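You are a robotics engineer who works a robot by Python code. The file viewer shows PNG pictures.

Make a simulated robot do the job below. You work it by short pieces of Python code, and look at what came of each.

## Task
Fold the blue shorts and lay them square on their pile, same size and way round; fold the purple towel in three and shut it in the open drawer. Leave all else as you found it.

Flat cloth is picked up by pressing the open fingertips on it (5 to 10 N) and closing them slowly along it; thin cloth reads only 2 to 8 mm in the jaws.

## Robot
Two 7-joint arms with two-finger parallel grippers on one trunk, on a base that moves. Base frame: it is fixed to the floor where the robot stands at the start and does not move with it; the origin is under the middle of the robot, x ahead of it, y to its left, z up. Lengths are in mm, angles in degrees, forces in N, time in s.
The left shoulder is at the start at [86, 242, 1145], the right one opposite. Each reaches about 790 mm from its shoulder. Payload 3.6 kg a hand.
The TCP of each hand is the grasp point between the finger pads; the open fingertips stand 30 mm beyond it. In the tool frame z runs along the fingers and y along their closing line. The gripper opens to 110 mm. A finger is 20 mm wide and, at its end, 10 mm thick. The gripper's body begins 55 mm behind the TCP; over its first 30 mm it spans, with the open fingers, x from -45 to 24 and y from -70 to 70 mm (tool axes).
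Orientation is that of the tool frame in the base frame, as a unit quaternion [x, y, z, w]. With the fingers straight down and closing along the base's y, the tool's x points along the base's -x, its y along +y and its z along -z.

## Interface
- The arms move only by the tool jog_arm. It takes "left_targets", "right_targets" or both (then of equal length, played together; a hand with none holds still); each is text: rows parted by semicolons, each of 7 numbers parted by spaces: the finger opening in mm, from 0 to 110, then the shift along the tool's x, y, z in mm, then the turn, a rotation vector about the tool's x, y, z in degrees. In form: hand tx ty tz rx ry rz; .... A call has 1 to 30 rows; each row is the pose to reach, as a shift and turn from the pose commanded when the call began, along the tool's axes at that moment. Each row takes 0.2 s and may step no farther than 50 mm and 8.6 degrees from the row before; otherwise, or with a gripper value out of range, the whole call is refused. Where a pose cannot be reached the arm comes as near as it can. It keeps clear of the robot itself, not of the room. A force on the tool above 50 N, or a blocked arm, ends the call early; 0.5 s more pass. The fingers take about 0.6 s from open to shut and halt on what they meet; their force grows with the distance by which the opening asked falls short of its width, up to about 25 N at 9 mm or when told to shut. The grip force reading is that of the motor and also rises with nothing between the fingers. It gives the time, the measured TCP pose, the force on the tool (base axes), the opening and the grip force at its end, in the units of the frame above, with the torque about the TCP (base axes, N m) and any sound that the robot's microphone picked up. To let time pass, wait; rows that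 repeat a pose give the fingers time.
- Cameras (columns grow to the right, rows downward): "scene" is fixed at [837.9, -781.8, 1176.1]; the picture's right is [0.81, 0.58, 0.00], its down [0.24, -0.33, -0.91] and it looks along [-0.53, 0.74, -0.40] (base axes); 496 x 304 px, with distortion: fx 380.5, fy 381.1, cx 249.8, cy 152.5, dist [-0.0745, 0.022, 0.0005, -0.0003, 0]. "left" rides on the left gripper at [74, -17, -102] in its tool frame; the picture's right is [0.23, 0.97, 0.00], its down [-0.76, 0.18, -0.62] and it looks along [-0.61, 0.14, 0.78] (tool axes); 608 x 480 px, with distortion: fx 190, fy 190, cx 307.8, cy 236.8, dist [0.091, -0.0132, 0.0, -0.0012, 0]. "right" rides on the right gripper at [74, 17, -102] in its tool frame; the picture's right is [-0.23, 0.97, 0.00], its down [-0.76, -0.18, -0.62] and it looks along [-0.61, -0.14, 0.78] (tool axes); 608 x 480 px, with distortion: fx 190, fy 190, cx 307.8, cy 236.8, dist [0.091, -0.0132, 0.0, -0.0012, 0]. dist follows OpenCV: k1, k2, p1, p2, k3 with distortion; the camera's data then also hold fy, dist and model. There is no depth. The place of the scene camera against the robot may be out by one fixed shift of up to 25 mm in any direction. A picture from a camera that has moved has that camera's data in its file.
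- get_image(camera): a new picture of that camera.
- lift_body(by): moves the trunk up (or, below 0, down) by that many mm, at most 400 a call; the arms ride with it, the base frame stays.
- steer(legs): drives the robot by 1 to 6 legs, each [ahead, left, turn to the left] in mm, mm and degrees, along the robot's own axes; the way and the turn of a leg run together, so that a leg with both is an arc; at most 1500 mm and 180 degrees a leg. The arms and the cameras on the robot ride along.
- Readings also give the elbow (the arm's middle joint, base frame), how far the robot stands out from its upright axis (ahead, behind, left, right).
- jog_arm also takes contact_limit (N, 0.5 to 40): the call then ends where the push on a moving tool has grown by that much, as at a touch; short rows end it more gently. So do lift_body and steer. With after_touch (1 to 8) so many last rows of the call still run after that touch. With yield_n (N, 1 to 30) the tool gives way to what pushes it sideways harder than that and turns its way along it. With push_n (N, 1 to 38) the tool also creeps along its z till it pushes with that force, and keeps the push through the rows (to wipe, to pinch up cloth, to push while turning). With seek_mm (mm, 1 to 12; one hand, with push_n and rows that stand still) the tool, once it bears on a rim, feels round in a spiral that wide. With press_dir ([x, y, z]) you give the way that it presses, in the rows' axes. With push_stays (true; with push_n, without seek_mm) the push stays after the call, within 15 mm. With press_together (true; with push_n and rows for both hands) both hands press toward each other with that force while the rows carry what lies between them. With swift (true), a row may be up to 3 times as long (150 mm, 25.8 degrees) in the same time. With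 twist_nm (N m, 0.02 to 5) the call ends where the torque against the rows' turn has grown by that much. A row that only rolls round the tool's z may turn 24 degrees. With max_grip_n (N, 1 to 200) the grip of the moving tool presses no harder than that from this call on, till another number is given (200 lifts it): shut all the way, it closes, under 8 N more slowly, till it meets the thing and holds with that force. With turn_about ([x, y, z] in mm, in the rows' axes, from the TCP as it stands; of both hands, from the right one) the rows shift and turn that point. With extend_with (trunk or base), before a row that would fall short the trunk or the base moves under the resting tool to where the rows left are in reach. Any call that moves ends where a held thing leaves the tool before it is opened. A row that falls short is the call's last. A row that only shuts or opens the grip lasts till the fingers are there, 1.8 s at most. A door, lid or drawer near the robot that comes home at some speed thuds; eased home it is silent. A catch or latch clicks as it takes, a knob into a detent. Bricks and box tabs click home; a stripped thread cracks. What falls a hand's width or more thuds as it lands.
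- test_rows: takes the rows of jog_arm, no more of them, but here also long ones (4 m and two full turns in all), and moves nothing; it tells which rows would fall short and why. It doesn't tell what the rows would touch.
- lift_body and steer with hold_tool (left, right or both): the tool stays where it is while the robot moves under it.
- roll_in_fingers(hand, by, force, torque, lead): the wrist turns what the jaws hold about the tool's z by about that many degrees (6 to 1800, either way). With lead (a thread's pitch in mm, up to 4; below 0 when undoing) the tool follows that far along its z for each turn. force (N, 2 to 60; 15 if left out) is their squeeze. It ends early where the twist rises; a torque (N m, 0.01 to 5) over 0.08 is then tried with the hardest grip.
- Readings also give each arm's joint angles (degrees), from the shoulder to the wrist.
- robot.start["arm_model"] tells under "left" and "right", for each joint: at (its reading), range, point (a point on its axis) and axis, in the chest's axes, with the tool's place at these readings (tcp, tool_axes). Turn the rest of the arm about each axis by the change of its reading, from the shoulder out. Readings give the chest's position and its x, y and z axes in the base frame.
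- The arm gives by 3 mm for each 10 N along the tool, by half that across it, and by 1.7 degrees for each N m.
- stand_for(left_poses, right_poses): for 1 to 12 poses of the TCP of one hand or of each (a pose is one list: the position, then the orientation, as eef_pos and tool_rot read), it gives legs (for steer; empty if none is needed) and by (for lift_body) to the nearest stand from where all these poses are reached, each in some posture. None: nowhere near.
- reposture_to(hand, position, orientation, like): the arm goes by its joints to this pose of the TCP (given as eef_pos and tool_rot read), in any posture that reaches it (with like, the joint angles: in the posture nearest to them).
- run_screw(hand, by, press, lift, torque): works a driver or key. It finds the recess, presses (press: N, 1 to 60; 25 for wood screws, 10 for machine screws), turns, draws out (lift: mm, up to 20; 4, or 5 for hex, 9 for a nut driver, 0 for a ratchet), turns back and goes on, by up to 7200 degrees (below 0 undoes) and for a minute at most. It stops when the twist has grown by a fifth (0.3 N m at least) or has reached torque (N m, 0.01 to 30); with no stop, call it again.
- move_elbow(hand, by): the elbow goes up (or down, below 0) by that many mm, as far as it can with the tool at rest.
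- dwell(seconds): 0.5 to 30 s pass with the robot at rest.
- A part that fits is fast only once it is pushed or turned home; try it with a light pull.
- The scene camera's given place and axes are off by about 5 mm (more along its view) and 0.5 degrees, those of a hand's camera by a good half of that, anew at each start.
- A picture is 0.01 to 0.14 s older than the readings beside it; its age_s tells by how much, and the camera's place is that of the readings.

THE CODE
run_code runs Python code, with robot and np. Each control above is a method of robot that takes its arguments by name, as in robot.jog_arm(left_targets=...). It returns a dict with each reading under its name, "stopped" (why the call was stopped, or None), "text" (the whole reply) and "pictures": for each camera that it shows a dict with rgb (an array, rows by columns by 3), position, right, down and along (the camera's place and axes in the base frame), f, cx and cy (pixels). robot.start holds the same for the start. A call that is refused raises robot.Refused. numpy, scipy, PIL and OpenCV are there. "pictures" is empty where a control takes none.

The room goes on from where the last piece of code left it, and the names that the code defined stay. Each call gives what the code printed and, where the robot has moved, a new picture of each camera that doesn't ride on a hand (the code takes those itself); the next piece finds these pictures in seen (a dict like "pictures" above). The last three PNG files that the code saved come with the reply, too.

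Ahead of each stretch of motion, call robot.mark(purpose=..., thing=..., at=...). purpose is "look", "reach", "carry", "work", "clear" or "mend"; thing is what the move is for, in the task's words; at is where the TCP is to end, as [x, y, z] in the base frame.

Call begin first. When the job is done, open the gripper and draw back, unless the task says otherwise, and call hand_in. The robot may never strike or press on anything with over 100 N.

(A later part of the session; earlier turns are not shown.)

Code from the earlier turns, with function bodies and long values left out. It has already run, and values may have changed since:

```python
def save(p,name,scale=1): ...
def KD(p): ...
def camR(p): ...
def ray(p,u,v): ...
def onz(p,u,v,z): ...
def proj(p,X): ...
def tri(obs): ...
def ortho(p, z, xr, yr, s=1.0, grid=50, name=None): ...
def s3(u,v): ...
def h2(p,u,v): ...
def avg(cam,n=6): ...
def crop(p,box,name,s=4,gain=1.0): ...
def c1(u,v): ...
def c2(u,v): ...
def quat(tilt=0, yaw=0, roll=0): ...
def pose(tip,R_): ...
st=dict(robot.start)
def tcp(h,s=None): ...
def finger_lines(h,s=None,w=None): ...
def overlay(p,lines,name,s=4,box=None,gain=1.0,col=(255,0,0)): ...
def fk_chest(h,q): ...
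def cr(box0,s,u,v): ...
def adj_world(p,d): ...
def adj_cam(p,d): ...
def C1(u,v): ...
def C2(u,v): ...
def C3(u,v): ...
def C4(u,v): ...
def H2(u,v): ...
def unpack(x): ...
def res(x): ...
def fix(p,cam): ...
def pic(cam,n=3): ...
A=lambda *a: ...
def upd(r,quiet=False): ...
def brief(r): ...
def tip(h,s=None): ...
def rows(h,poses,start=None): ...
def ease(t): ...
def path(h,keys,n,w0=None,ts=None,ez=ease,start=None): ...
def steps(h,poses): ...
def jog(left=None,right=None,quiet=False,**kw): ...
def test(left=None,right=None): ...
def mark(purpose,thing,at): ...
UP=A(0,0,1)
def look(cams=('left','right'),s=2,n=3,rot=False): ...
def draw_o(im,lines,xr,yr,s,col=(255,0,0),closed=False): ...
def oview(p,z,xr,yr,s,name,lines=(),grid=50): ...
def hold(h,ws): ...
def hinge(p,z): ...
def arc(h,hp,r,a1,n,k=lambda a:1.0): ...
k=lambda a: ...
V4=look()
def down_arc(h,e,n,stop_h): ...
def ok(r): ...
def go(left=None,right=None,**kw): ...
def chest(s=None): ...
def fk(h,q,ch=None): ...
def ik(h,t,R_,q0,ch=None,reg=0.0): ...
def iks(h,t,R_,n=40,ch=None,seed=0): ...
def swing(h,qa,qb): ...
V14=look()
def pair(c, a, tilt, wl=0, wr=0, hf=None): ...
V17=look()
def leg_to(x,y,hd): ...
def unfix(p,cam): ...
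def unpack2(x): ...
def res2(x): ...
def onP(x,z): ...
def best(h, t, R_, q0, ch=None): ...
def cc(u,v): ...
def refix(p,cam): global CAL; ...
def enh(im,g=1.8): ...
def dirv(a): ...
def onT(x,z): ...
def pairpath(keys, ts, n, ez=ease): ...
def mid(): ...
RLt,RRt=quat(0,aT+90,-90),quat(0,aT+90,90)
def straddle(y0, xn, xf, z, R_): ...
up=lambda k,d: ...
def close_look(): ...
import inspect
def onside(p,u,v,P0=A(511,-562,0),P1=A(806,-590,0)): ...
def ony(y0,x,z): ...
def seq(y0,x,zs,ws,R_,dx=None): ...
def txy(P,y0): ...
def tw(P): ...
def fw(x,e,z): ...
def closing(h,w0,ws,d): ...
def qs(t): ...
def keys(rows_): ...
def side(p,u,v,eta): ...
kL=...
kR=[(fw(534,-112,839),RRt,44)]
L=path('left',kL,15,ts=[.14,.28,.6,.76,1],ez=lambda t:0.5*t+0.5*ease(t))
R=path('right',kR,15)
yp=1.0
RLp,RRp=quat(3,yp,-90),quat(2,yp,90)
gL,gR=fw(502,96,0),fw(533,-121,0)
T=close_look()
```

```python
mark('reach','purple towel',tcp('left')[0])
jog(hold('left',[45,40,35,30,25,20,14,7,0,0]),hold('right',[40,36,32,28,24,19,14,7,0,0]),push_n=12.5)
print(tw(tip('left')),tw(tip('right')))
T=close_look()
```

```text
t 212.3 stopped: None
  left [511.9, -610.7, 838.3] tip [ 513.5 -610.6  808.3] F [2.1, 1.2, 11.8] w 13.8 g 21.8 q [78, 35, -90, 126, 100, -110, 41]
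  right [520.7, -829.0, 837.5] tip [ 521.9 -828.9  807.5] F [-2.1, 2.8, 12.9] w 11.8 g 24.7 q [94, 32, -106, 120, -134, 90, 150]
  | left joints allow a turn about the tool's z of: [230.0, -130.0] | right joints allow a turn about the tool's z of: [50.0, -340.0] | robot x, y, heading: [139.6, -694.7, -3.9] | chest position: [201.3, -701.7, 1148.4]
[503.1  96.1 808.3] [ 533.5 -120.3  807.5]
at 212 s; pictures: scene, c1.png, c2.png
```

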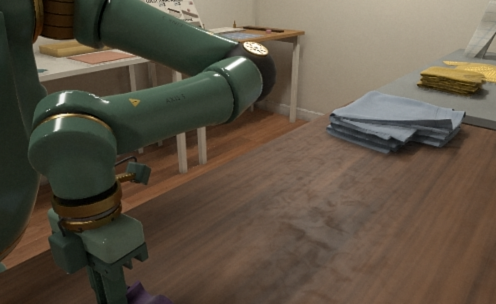

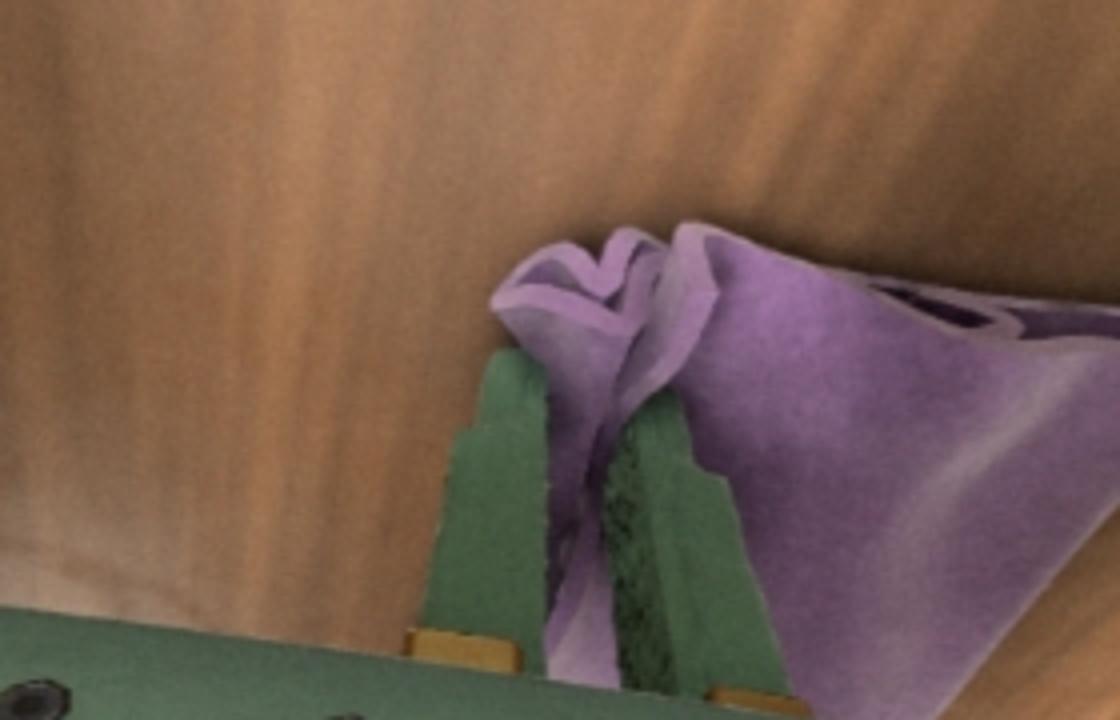

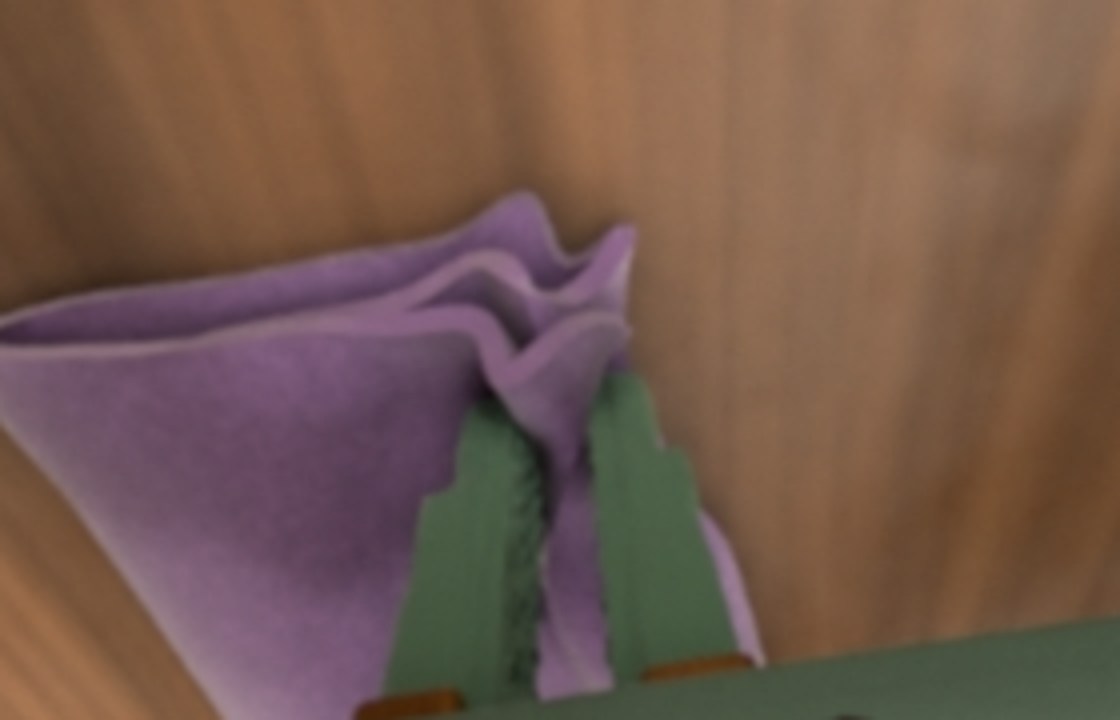

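```python
c0=(tip('left')+tip('right'))/2; d=tip('right')-tip('left'); a0=np.degrees(np.arctan2(d[1],d[0])); half=np.linalg.norm(d[:2])/2
print(c0,a0,half)
bx,by,bh=st['robot x, y, heading']
c1=A(bx,by,0)+440*dirv(bh)+1000*UP
kk=[(c0,a0,2.5,0),(c0+A(22,-2,62),a0-1,2,0),(c0+A(55,-4,135),a0-3.5,1,0),(c1,bh-90,0,0)]
L,R=pairpath(kk,[0,.35,.7,1],11)
mark('carry','purple towel',L[-1][0]+30*UP)
go(L,R)
T=look()
```

```text
[ 517.69848859 -719.75133537  807.93352647] -87.80261764209101 109.23240493571225
L steps (np.float64(28.4), np.float64(1.2))
R steps (np.float64(26.9), np.float64(1.0))
every row is in reach
t 215.0 stopped: None
  left [586.8, -615.9, 1025.4] tip [ 586.6 -615.8  995.4] F [0.2, 0.7, -0.4] w 11.0 g 24.9 q [105, 33, -82, 111, 139, -121, 31]
  right [571.3, -833.2, 1025.9] tip [ 571.3 -833.3  995.9] F [-2.5, 2.2, 2.9] w 10.7 g 22.8 q [115, 32, -93, 111, -113, 109, 134]
  | left joints allow a turn about the tool's z of: [230.0, -190.0] | right joints allow a turn about the tool's z of: [40.0, -310.0] | robot x, y, heading: [139.5, -694.8, -3.9] | chest position: [202.2, -701.8, 1149.2]
at 216 s; pictures: scene, left.png, right.png
```

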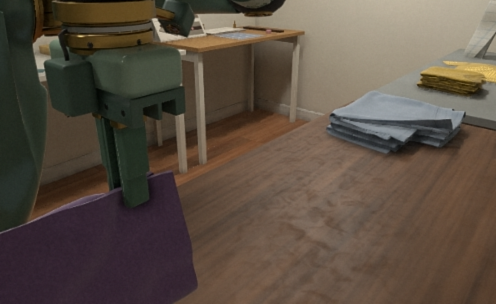

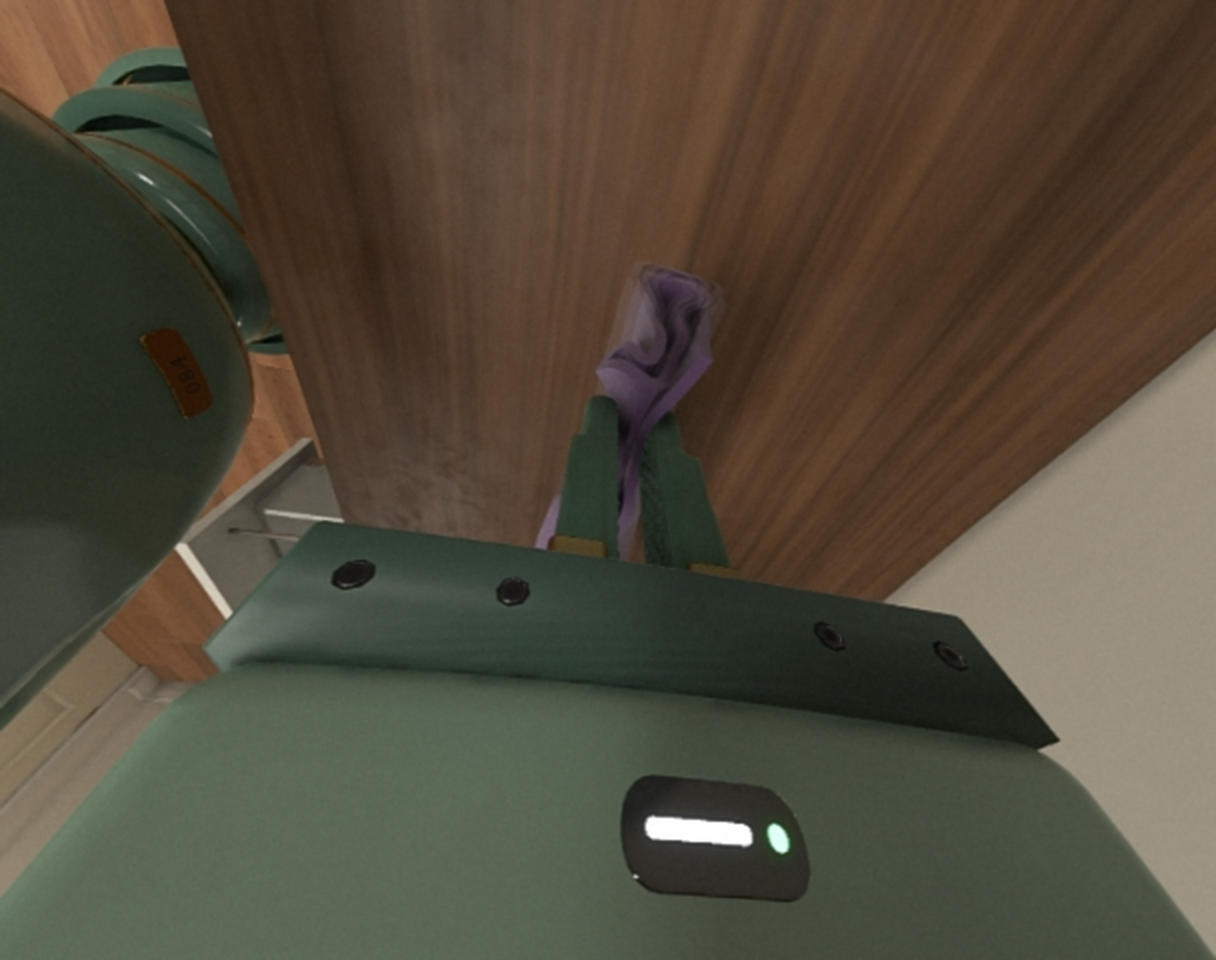

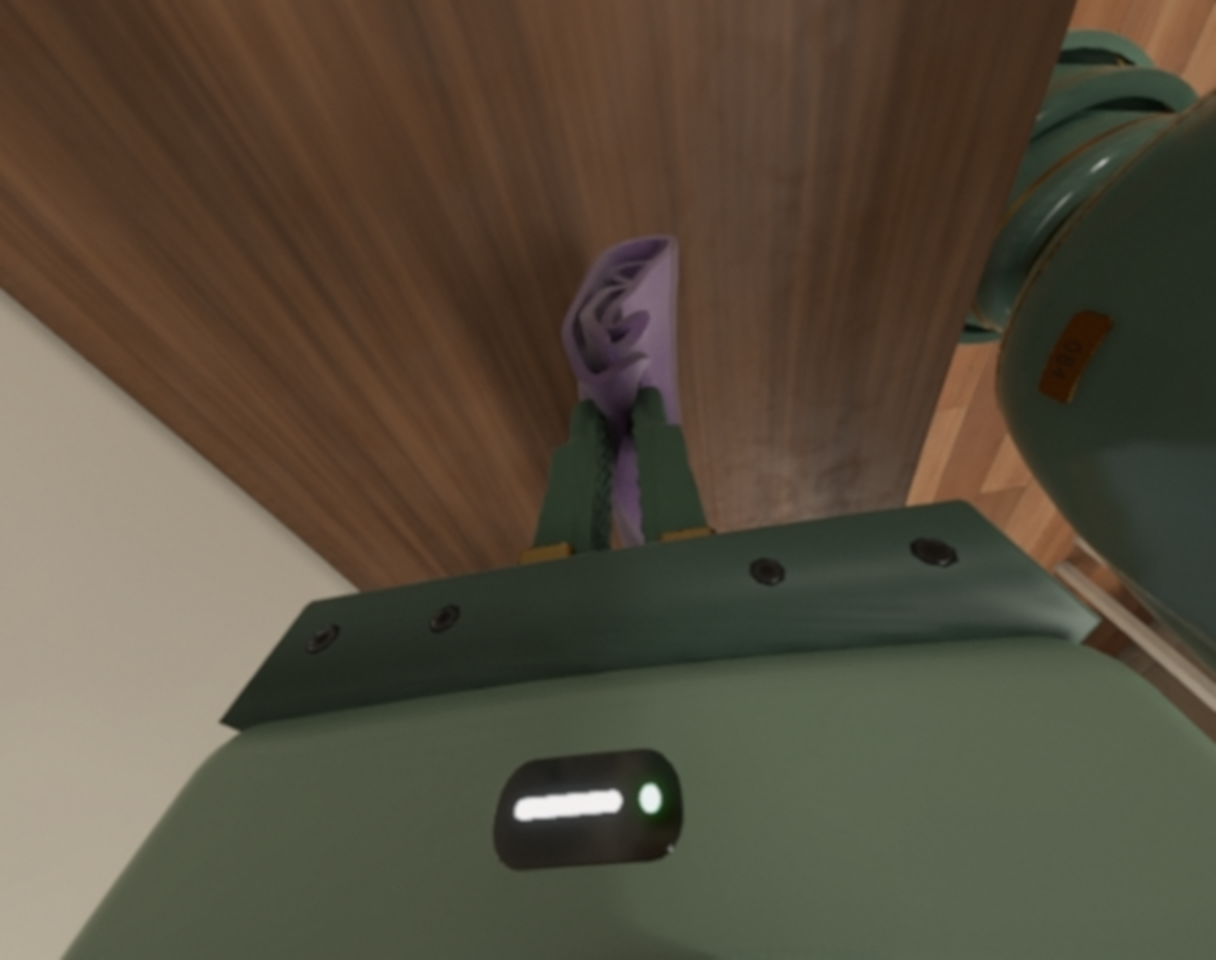

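```python
S=pic('scene')
for q in [(183,172),(203,163),(293,120),(160,145),(252,110)]: print('scene',q,onz(S,*q,0).round())
p=T['left']
for q in [(105,635),(140,668),(160,700),(190,685)]: print('floor',q,onz(p,*H2(*q),0).round())
for q in [(305,440),(312,440),(178,545),(190,542)]: print('panel',q,[onz(p,*H2(*q),z).round() for z in (715,)])
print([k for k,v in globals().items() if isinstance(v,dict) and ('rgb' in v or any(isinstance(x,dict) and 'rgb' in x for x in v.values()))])
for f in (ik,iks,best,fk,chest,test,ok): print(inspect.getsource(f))
```

```text
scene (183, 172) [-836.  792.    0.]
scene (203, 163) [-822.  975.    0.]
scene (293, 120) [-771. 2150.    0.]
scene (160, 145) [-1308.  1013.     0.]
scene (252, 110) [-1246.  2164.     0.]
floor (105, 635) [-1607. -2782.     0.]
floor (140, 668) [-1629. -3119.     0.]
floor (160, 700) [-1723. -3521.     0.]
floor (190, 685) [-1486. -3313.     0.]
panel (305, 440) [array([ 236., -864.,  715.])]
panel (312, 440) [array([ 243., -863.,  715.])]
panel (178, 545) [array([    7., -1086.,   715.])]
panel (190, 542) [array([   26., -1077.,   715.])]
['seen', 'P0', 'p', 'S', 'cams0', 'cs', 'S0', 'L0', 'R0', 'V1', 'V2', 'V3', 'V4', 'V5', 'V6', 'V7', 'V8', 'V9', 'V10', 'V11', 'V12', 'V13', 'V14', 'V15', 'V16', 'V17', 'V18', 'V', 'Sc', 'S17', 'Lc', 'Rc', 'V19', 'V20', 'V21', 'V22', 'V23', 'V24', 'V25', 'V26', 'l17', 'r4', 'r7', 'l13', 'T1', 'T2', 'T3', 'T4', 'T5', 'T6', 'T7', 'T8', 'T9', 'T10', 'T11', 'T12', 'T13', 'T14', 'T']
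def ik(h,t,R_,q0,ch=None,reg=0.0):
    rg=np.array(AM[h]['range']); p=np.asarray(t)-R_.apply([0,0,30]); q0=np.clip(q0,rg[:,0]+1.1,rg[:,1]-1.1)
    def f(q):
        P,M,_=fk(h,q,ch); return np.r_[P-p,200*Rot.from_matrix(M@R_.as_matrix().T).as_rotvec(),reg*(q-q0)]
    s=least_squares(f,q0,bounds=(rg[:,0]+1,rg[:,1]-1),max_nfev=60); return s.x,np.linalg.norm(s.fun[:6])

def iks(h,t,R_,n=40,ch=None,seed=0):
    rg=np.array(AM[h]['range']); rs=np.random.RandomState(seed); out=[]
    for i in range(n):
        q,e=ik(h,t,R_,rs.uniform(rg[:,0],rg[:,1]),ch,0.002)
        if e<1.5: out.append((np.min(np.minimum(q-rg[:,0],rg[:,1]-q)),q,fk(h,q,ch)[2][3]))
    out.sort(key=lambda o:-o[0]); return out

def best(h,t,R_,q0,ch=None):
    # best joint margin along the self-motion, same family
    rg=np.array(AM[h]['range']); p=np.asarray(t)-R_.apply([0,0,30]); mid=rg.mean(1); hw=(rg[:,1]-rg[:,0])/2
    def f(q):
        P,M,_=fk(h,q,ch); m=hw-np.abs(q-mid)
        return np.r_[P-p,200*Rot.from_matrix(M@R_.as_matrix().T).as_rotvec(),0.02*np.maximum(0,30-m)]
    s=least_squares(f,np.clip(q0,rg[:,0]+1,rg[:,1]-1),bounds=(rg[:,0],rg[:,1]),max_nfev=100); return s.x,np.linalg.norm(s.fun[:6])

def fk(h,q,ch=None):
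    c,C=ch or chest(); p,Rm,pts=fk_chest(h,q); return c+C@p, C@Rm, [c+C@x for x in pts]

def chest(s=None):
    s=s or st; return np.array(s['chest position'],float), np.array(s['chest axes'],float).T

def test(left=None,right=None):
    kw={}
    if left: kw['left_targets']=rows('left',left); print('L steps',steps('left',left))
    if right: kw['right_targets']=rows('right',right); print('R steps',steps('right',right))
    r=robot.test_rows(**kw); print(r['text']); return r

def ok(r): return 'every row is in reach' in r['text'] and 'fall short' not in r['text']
at 217 s; pictures: none, as the robot has not moved
```

```python
allp=[]
for k,v in list(globals().items()):
    if isinstance(v,dict):
        if 'rgb' in v and 'position' in v: allp.append((k,v))
        else:
            for kk_,x in v.items():
                if isinstance(x,dict) and 'rgb' in x and 'position' in x: allp.append((k+'.'+str(kk_),x))
Q=A(-400,-1400,0); out=[]
for k,p in allp:
    if p['rgb'].shape[0]<400: continue
    d=Q-np.asarray(p['position']); z=d@p['along']
    if z<=0: continue
    x,y=d@p['right']/z,d@p['down']/z
    if abs(x)<1.45 and -1.15<y<(0.15 if abs(x)<1.0 else 1.1): out.append(k); print(k,np.round(p['position']),round(x,2),round(y,2))
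```

```text
p [ 573. -542. 1122.] -0.82 -0.11
cs.V4r [ 533. -444. 1195.] -0.4 0.1
cs.V7r [ 526. -443. 1190.] -0.4 0.1
cs.V14r [ 841. -367.  993.] 0.97 0.09
cs.V17l [ 643.  -22. 1259.] -1.27 0.01
V4.right [ 532. -445. 1194.] -0.4 0.1
V5.right [ 537. -441. 1194.] -0.4 0.1
V7.right [ 525. -442. 1189.] -0.4 0.1
V10.left [709. -16. 997.] -1.22 0.33
V11.left [ 626. -121.  992.] -0.88 0.15
V13.left [ 682. -134.  939.] -1.08 0.21
V14.right [ 841. -367.  993.] 0.97 0.08
V15.right [ 834. -361.  931.] 1.01 0.11
V16.right [ 835. -360.  987.] 0.97 0.08
V17.left [ 643.  -22. 1259.] -1.28 0.01
V.left [ 643.  -22. 1259.] -1.28 0.01
V20.left [ 516.  409. 1021.] -1.38 0.87
V21.left [427. 417. 952.] -1.06 0.69
V23.left [640. 267. 947.] -1.38 0.74
V24.left [ 619.  368. 1023.] -1.23 0.67
V25.left [632. 415. 946.] -1.27 0.76
l17 [ 643.  -22. 1259.] -1.27 0.01
r4 [ 532. -445. 1195.] -0.4 0.1
r7 [ 525. -443. 1190.] -0.4 0.1
l13 [ 682. -133.  939.] -1.07 0.21
T1.left [ 521. -521. 1163.] -0.88 -0.09
T1.right [ 525. -995. 1189.] 1.45 -1.07
T4.left [ 645. -531. 1099.] -1.02 -0.07
T7.left [ 440. -506. 1043.] -1.0 0.01
T8.left [ 579. -518.  940.] -0.91 -0.01
T10.left [ 676. -521. 1027.] -1.2 -0.01
T11.left [ 566. -525.  943.] -0.92 -0.02
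T12.left [ 571. -526.  970.] -0.9 -0.02
T13.left [ 770. -533.  979.] -1.03 -0.04
T14.left [ 583. -525.  943.] -0.89 0.01
T.left [ 573. -542. 1122.] -0.82 -0.11
at 217 s; pictures: none, as the robot has not moved
```

```python
save(V4['right'],'c1.png',2); save(V17['left'],'c2.png',2); save(V14['right'],'c3.png',2)
```

```text
at 217 s; pictures: c1.png, c2.png, c3.png
```

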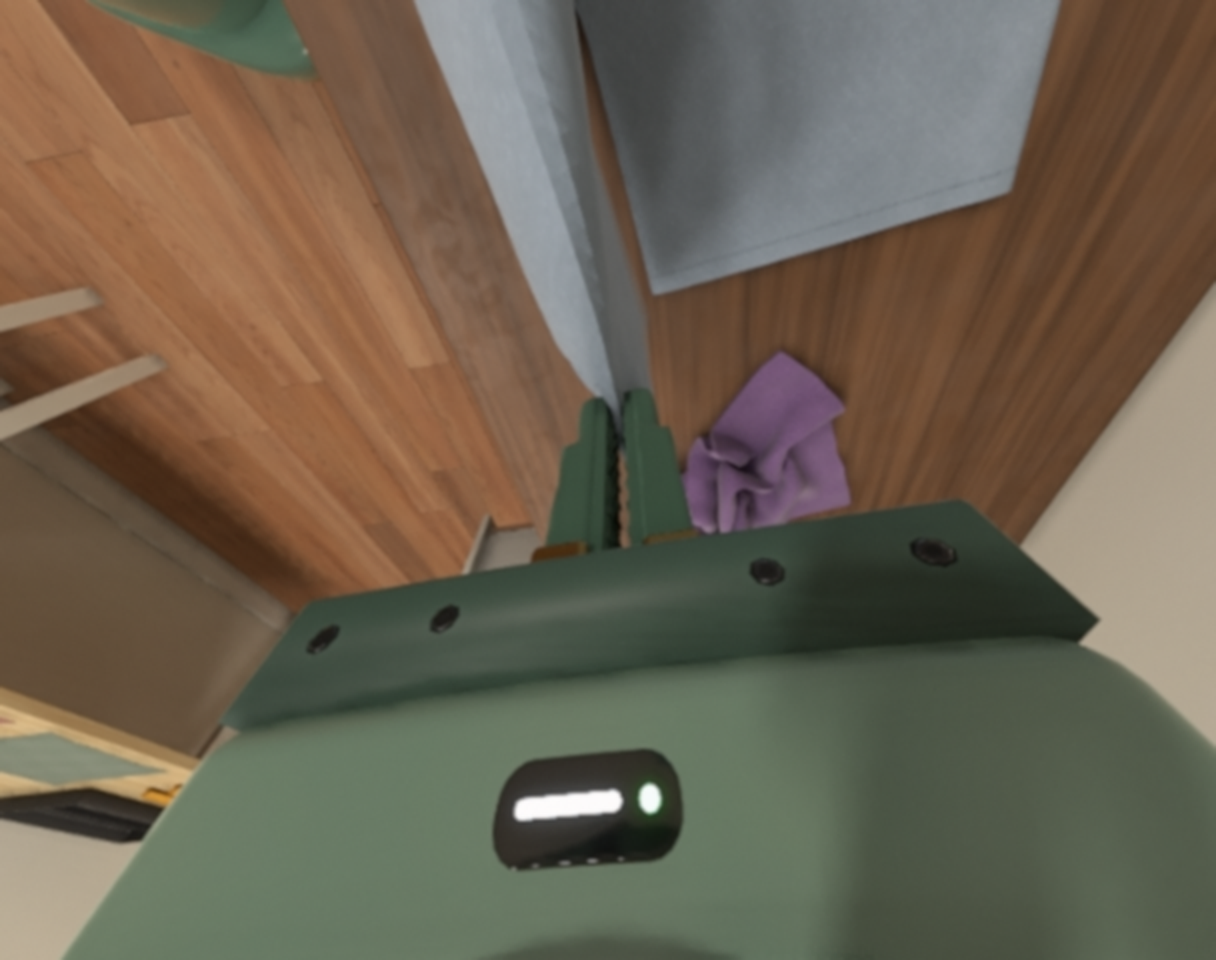

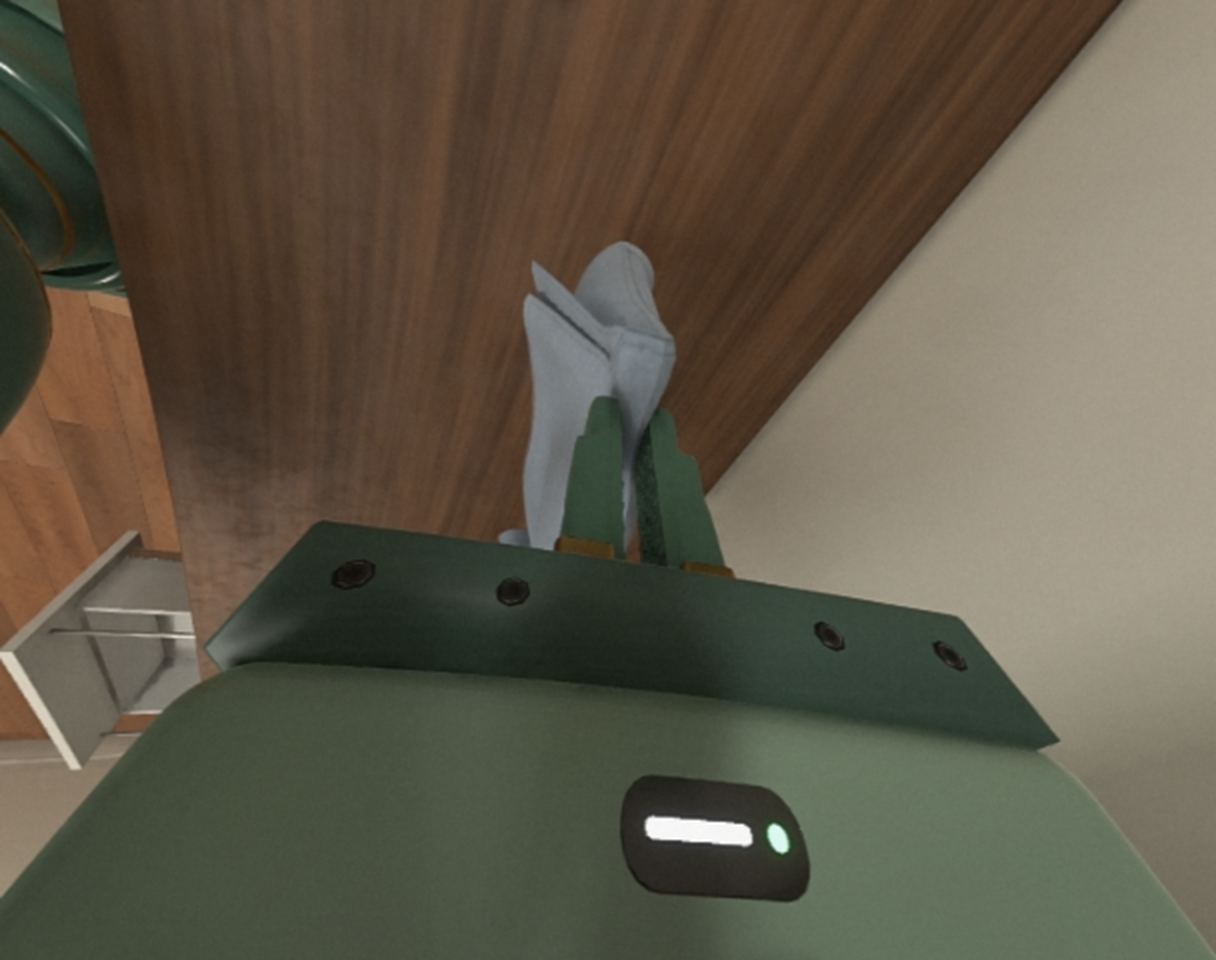

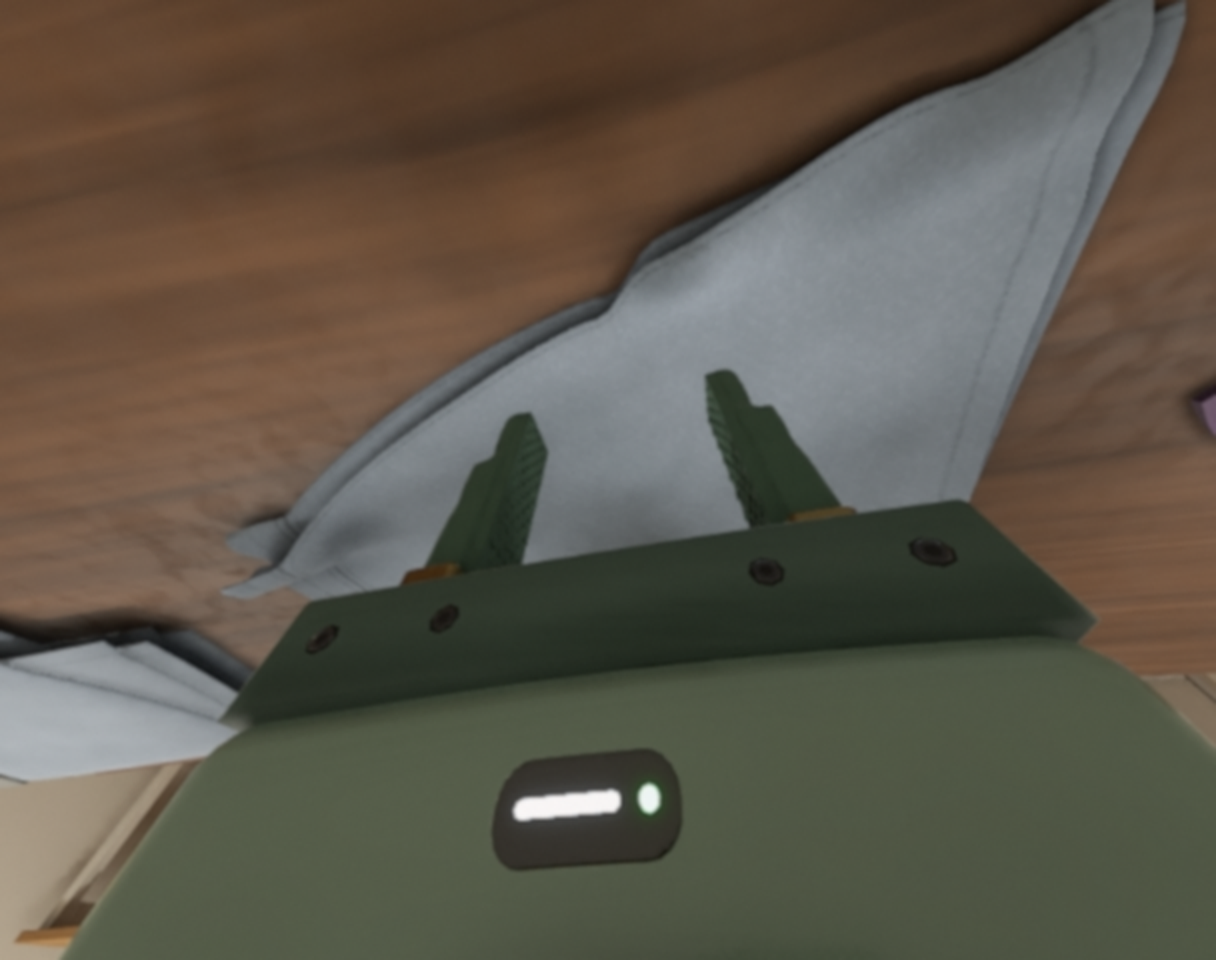

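```python
p=V4['right']
for q in [(97,298),(162,365),(30,430),(290,615),(0,378)]: print('floor',q,onz(p,*H2(*q),0).round())
for q in [(0,712),(190,770)]: print('top',q,[onz(p,*H2(*q),z).round() for z in (700,750,800)])
print('panel top-left',tri([(V17['left'],*H2(2,653)),(T['left'],*H2(176,546))]))
print('panel bottom-left',tri([(V17['left'],*H2(132,532)),(T['left'],*H2(305,438)),(V4['right'],*H2(487,515))]))
print('rail',tri([(V17['left'],*H2(52,631)),(T['left'],*H2(232,530))]))
print('wall top',tri([(V17['left'],*H2(84,608)),(T['left'],*H2(265,511))]))
print([onz(V17['left'],*H2(*q),715).round() for q in [(2,653),(12,651),(72,768),(80,766)]])
crop(V17['left'],(0,250,130,400),'c1.png',7,1.3); crop(T['left'],(70,200,190,330),'c2.png',7,1.5)
```

```text
floor (97, 298) [-913. -426.    0.]
floor (162, 365) [-936. -612.    0.]
floor (30, 430) [-1532.  -703.     0.]
floor (290, 615) [-1603. -1856.     0.]
floor (0, 378) [-1408.  -545.     0.]
top (0, 712) [array([-1314., -1191.,   700.]), array([-1128., -1115.,   750.]), array([ -941., -1040.,   800.])]
top (190, 770) [array([-1307., -1717.,   700.]), array([-1121., -1589.,   750.]), array([ -935., -1460.,   800.])]
panel top-left (array([   -2.32115162, -1095.61774727,   706.37316461]), [3.5, 3.5])
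panel bottom-left (array([   -3.39206098, -1088.92031073,   425.02865306]), [5.8, 0.4, 5.9])
rail (array([   11.99212447, -1125.27292822,   646.48552771]), [2.1, 2.1])
wall top (array([   16.17098777, -1137.29143716,   588.69469624]), [1.5, 1.5])
[array([   13., -1072.,   715.]), array([   25., -1066.,   715.]), array([  -19., -1607.,   715.]), array([   -5., -1599.,   715.])]
at 217 s; pictures: c1.png, c2.png
```

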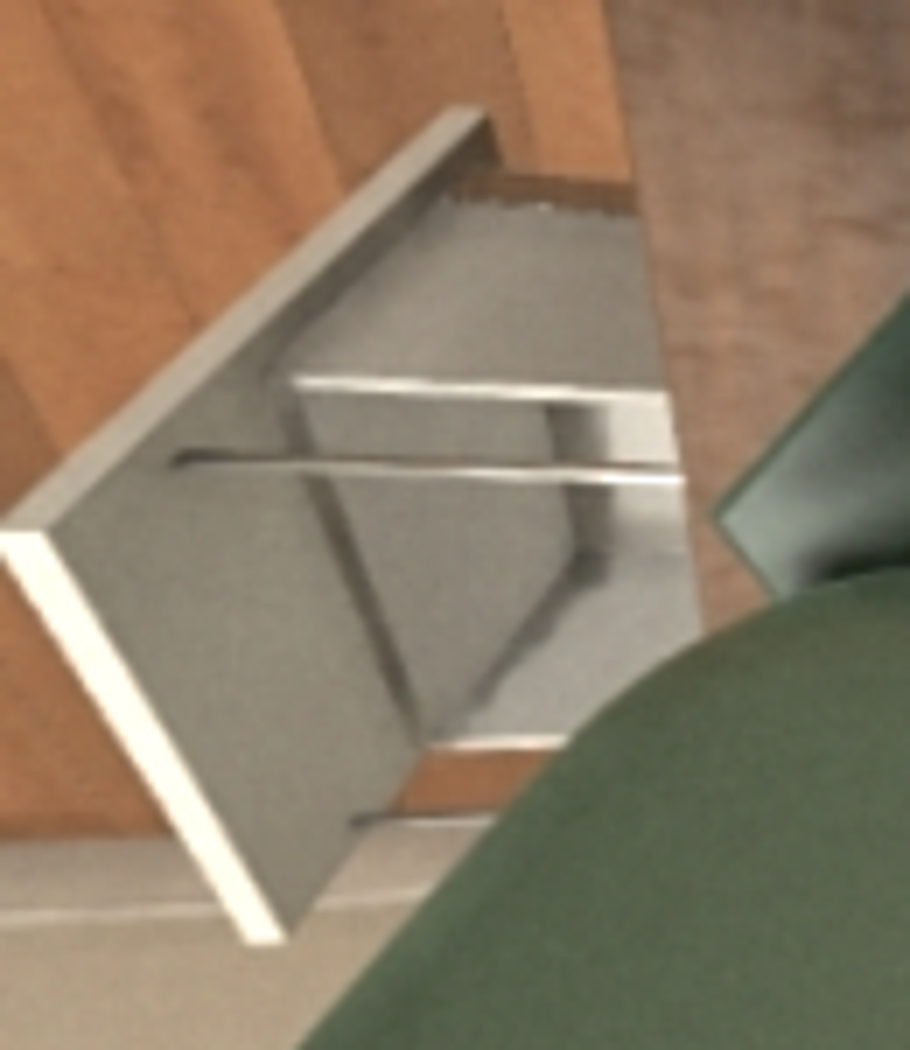

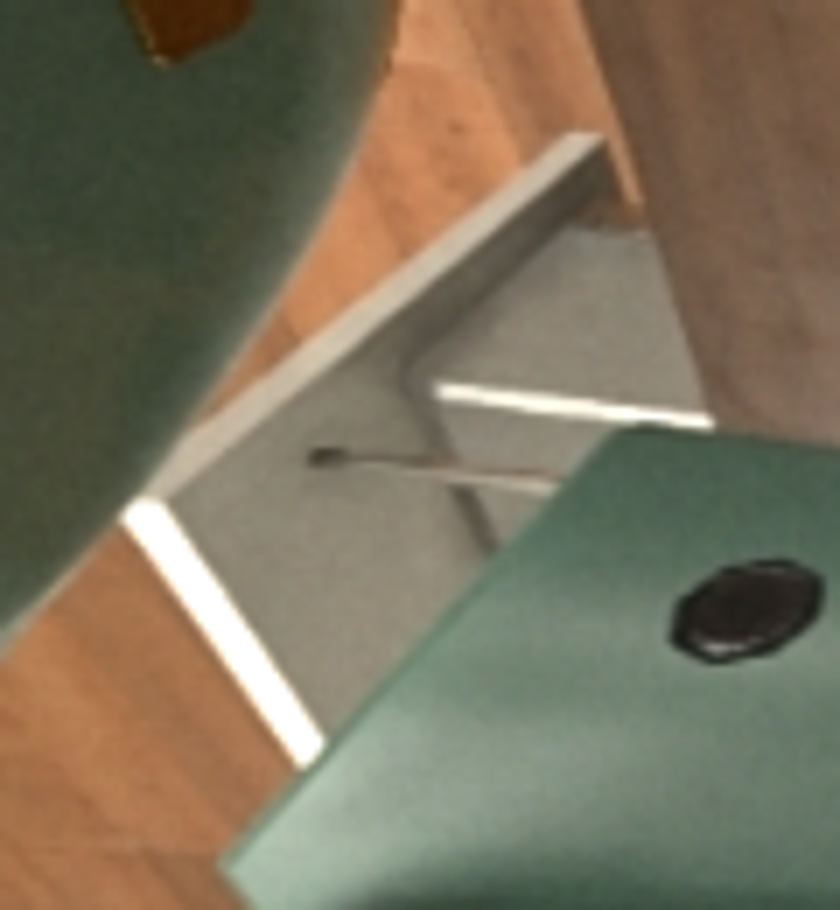

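```python
hD=-3.9; fD=dirv(hD); lD=dirv(hD+90); oD=A(-20,-1361,0)
def dw(x,y,z): return oD+fD*x+lD*y+z*UP
def poses(lst):
    Lp=[];Rp=[]
    for x,z,t in lst:
        l,r=pair(dw(x,0,z),hD-90,t)
        Lp.append([*map(float,l[0]-l[1].apply([0,0,30])),*map(float,l[1].as_quat())]); Rp.append([*map(float,r[0]-r[1].apply([0,0,30])),*map(float,r[1].as_quat())])
    return Lp,Rp
# same poses, shifted as if the robot already stood 310 mm before the panel
sh=A(*st['robot x, y, heading'][:2],0)-dw(-310,0,0)
Lp,Rp=poses([(380,600,18),(270,478,20)])
for P_ in Lp+Rp: P_[0]+=sh[0]; P_[1]+=sh[1]
print(robot.stand_for(left_poses=Lp,right_poses=Rp)['text'])
print(st['stands out'],st['trunk travel left (down, up)'],st['left_elbow'],st['right_elbow'])
```

```text
legs: []
by: -200.0
[500.0, 330.0, 450.0, 440.0] [-262.0, 501.0] [522.9, -336.8, 1172.2] [466.9, -1102.9, 1212.0]
at 217 s; pictures: scene
```

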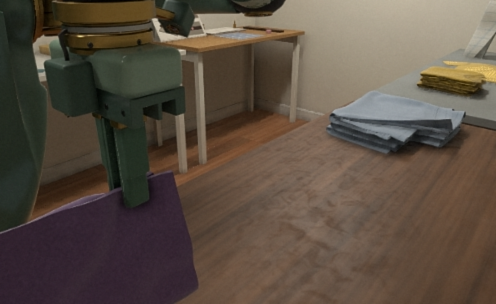

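```python
B=dw(-330,0,0); l1=leg_to(-335,-800,hD)
d=B-A(-335,-800,0); l2=[round(float(d@fD),1),round(float(d@lD),1),0]
print(l1,l2)
mark('carry','purple towel',dw(110,109,1025))
upd(robot.steer(legs=[[float(x) for x in l1],l2]))
T=look()
```

```text
[np.float64(-466.2), np.float64(-137.2), 0.0] [22.4, -538.3, 0]
t 222.6 stopped: None
  left [119.6, -1229.6, 1024.7] tip [  119.4 -1229.5   994.7] F [0.3, 0.3, -0.6] w 11.0 g 25.0 q [105, 33, -82, 111, 139, -121, 31]
  right [105.6, -1447.7, 1026.1] tip [  105.6 -1447.8   996.1] F [-2.4, 2.1, 2.9] w 10.7 g 22.9 q [115, 32, -93, 111, -113, 109, 134]
  | robot x, y, heading: [-328.5, -1316.7, -3.5] | chest position: [-264.5, -1318.8, 1149.2]
at 224 s; pictures: scene, left.png, right.png
```

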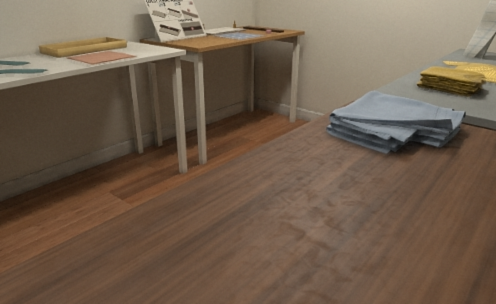

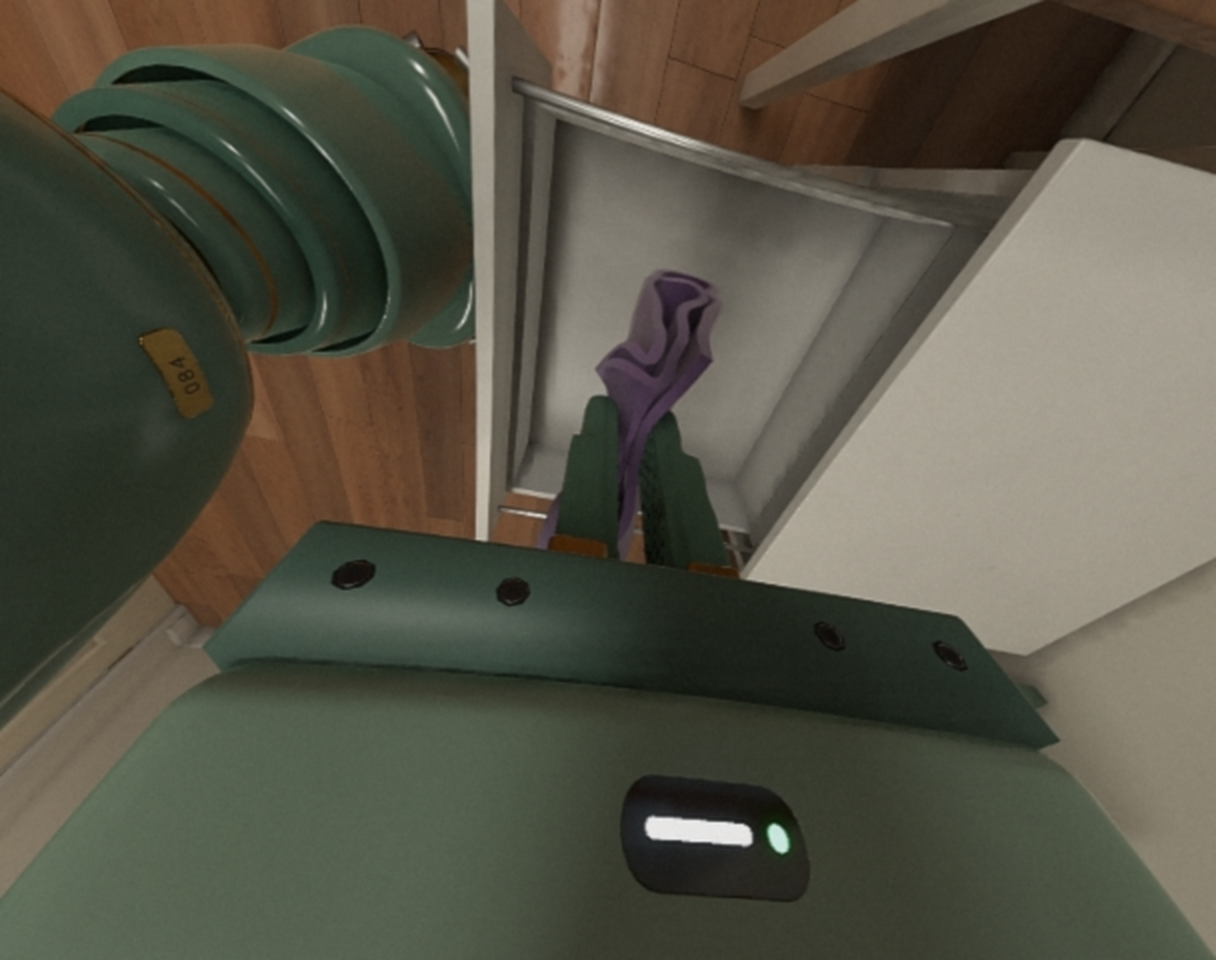

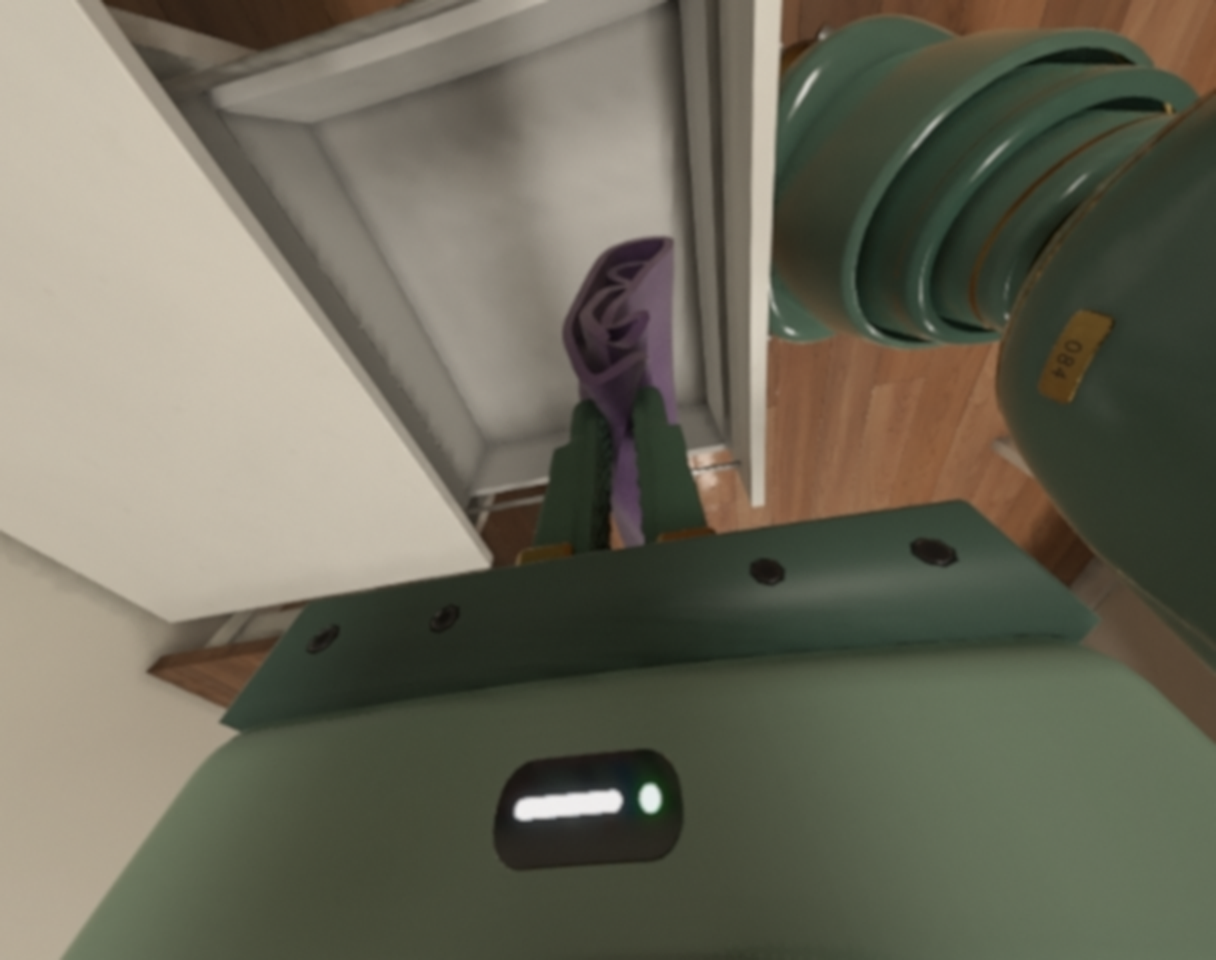

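```python
TD=T; Lp,Rp=T['left'],T['right']
def dl(P): d=P-oD; return np.array([d@fD,d@lD,P[2]]).round(0)
F={'floor BL':((882,222),(487,443)),'floor BR':((735,485),(315,123)),'floor FL':((556,120),(705,400)),'floor FR':((533,445),(668,3)),
'wall BL':((950,226),(472,490)),'wall BR':((748,530),(215,95)),'cab top FL':((1083,140),(491,567)),'rail FL':((515,85),(738,463))}
for k,(a,b) in F.items():
    P_,e=tri([(Lp,*H2(*a)),(Rp,*H2(*b))]); print(k,dl(P_),e)
crop(Lp,(220,0,380,290),'c1.png',4,1.4); crop(Rp,(300,0,460,280),'c2.png',4,1.3)
crop(Lp,(350,40,608,340),'c3.png',4,1.3)
print(dl(tip('left')),dl(tip('right')),dl(A(*st['robot x, y, heading'][:2],0)))
```

```text
floor BL [480. 227. 459.] [2.2, 2.2]
floor BR [ 472. -249.  474.] [6.7, 6.7]
floor FL [ 25. 232. 447.] [0.8, 0.8]
floor FR [  38. -252.  467.] [0.1, 0.1]
wall BL [471. 234. 603.] [2.5, 2.5]
wall BR [ 478. -262.  597.] [2.6, 2.6]
cab top FL [419. 286. 743.] [3.6, 3.6]
rail FL [ 13. 238. 648.] [1.3, 1.3]
[130. 141. 995.] [131. -78. 996.] [-311.   23.    0.]
at 224 s; pictures: c1.png, c2.png, c3.png
```

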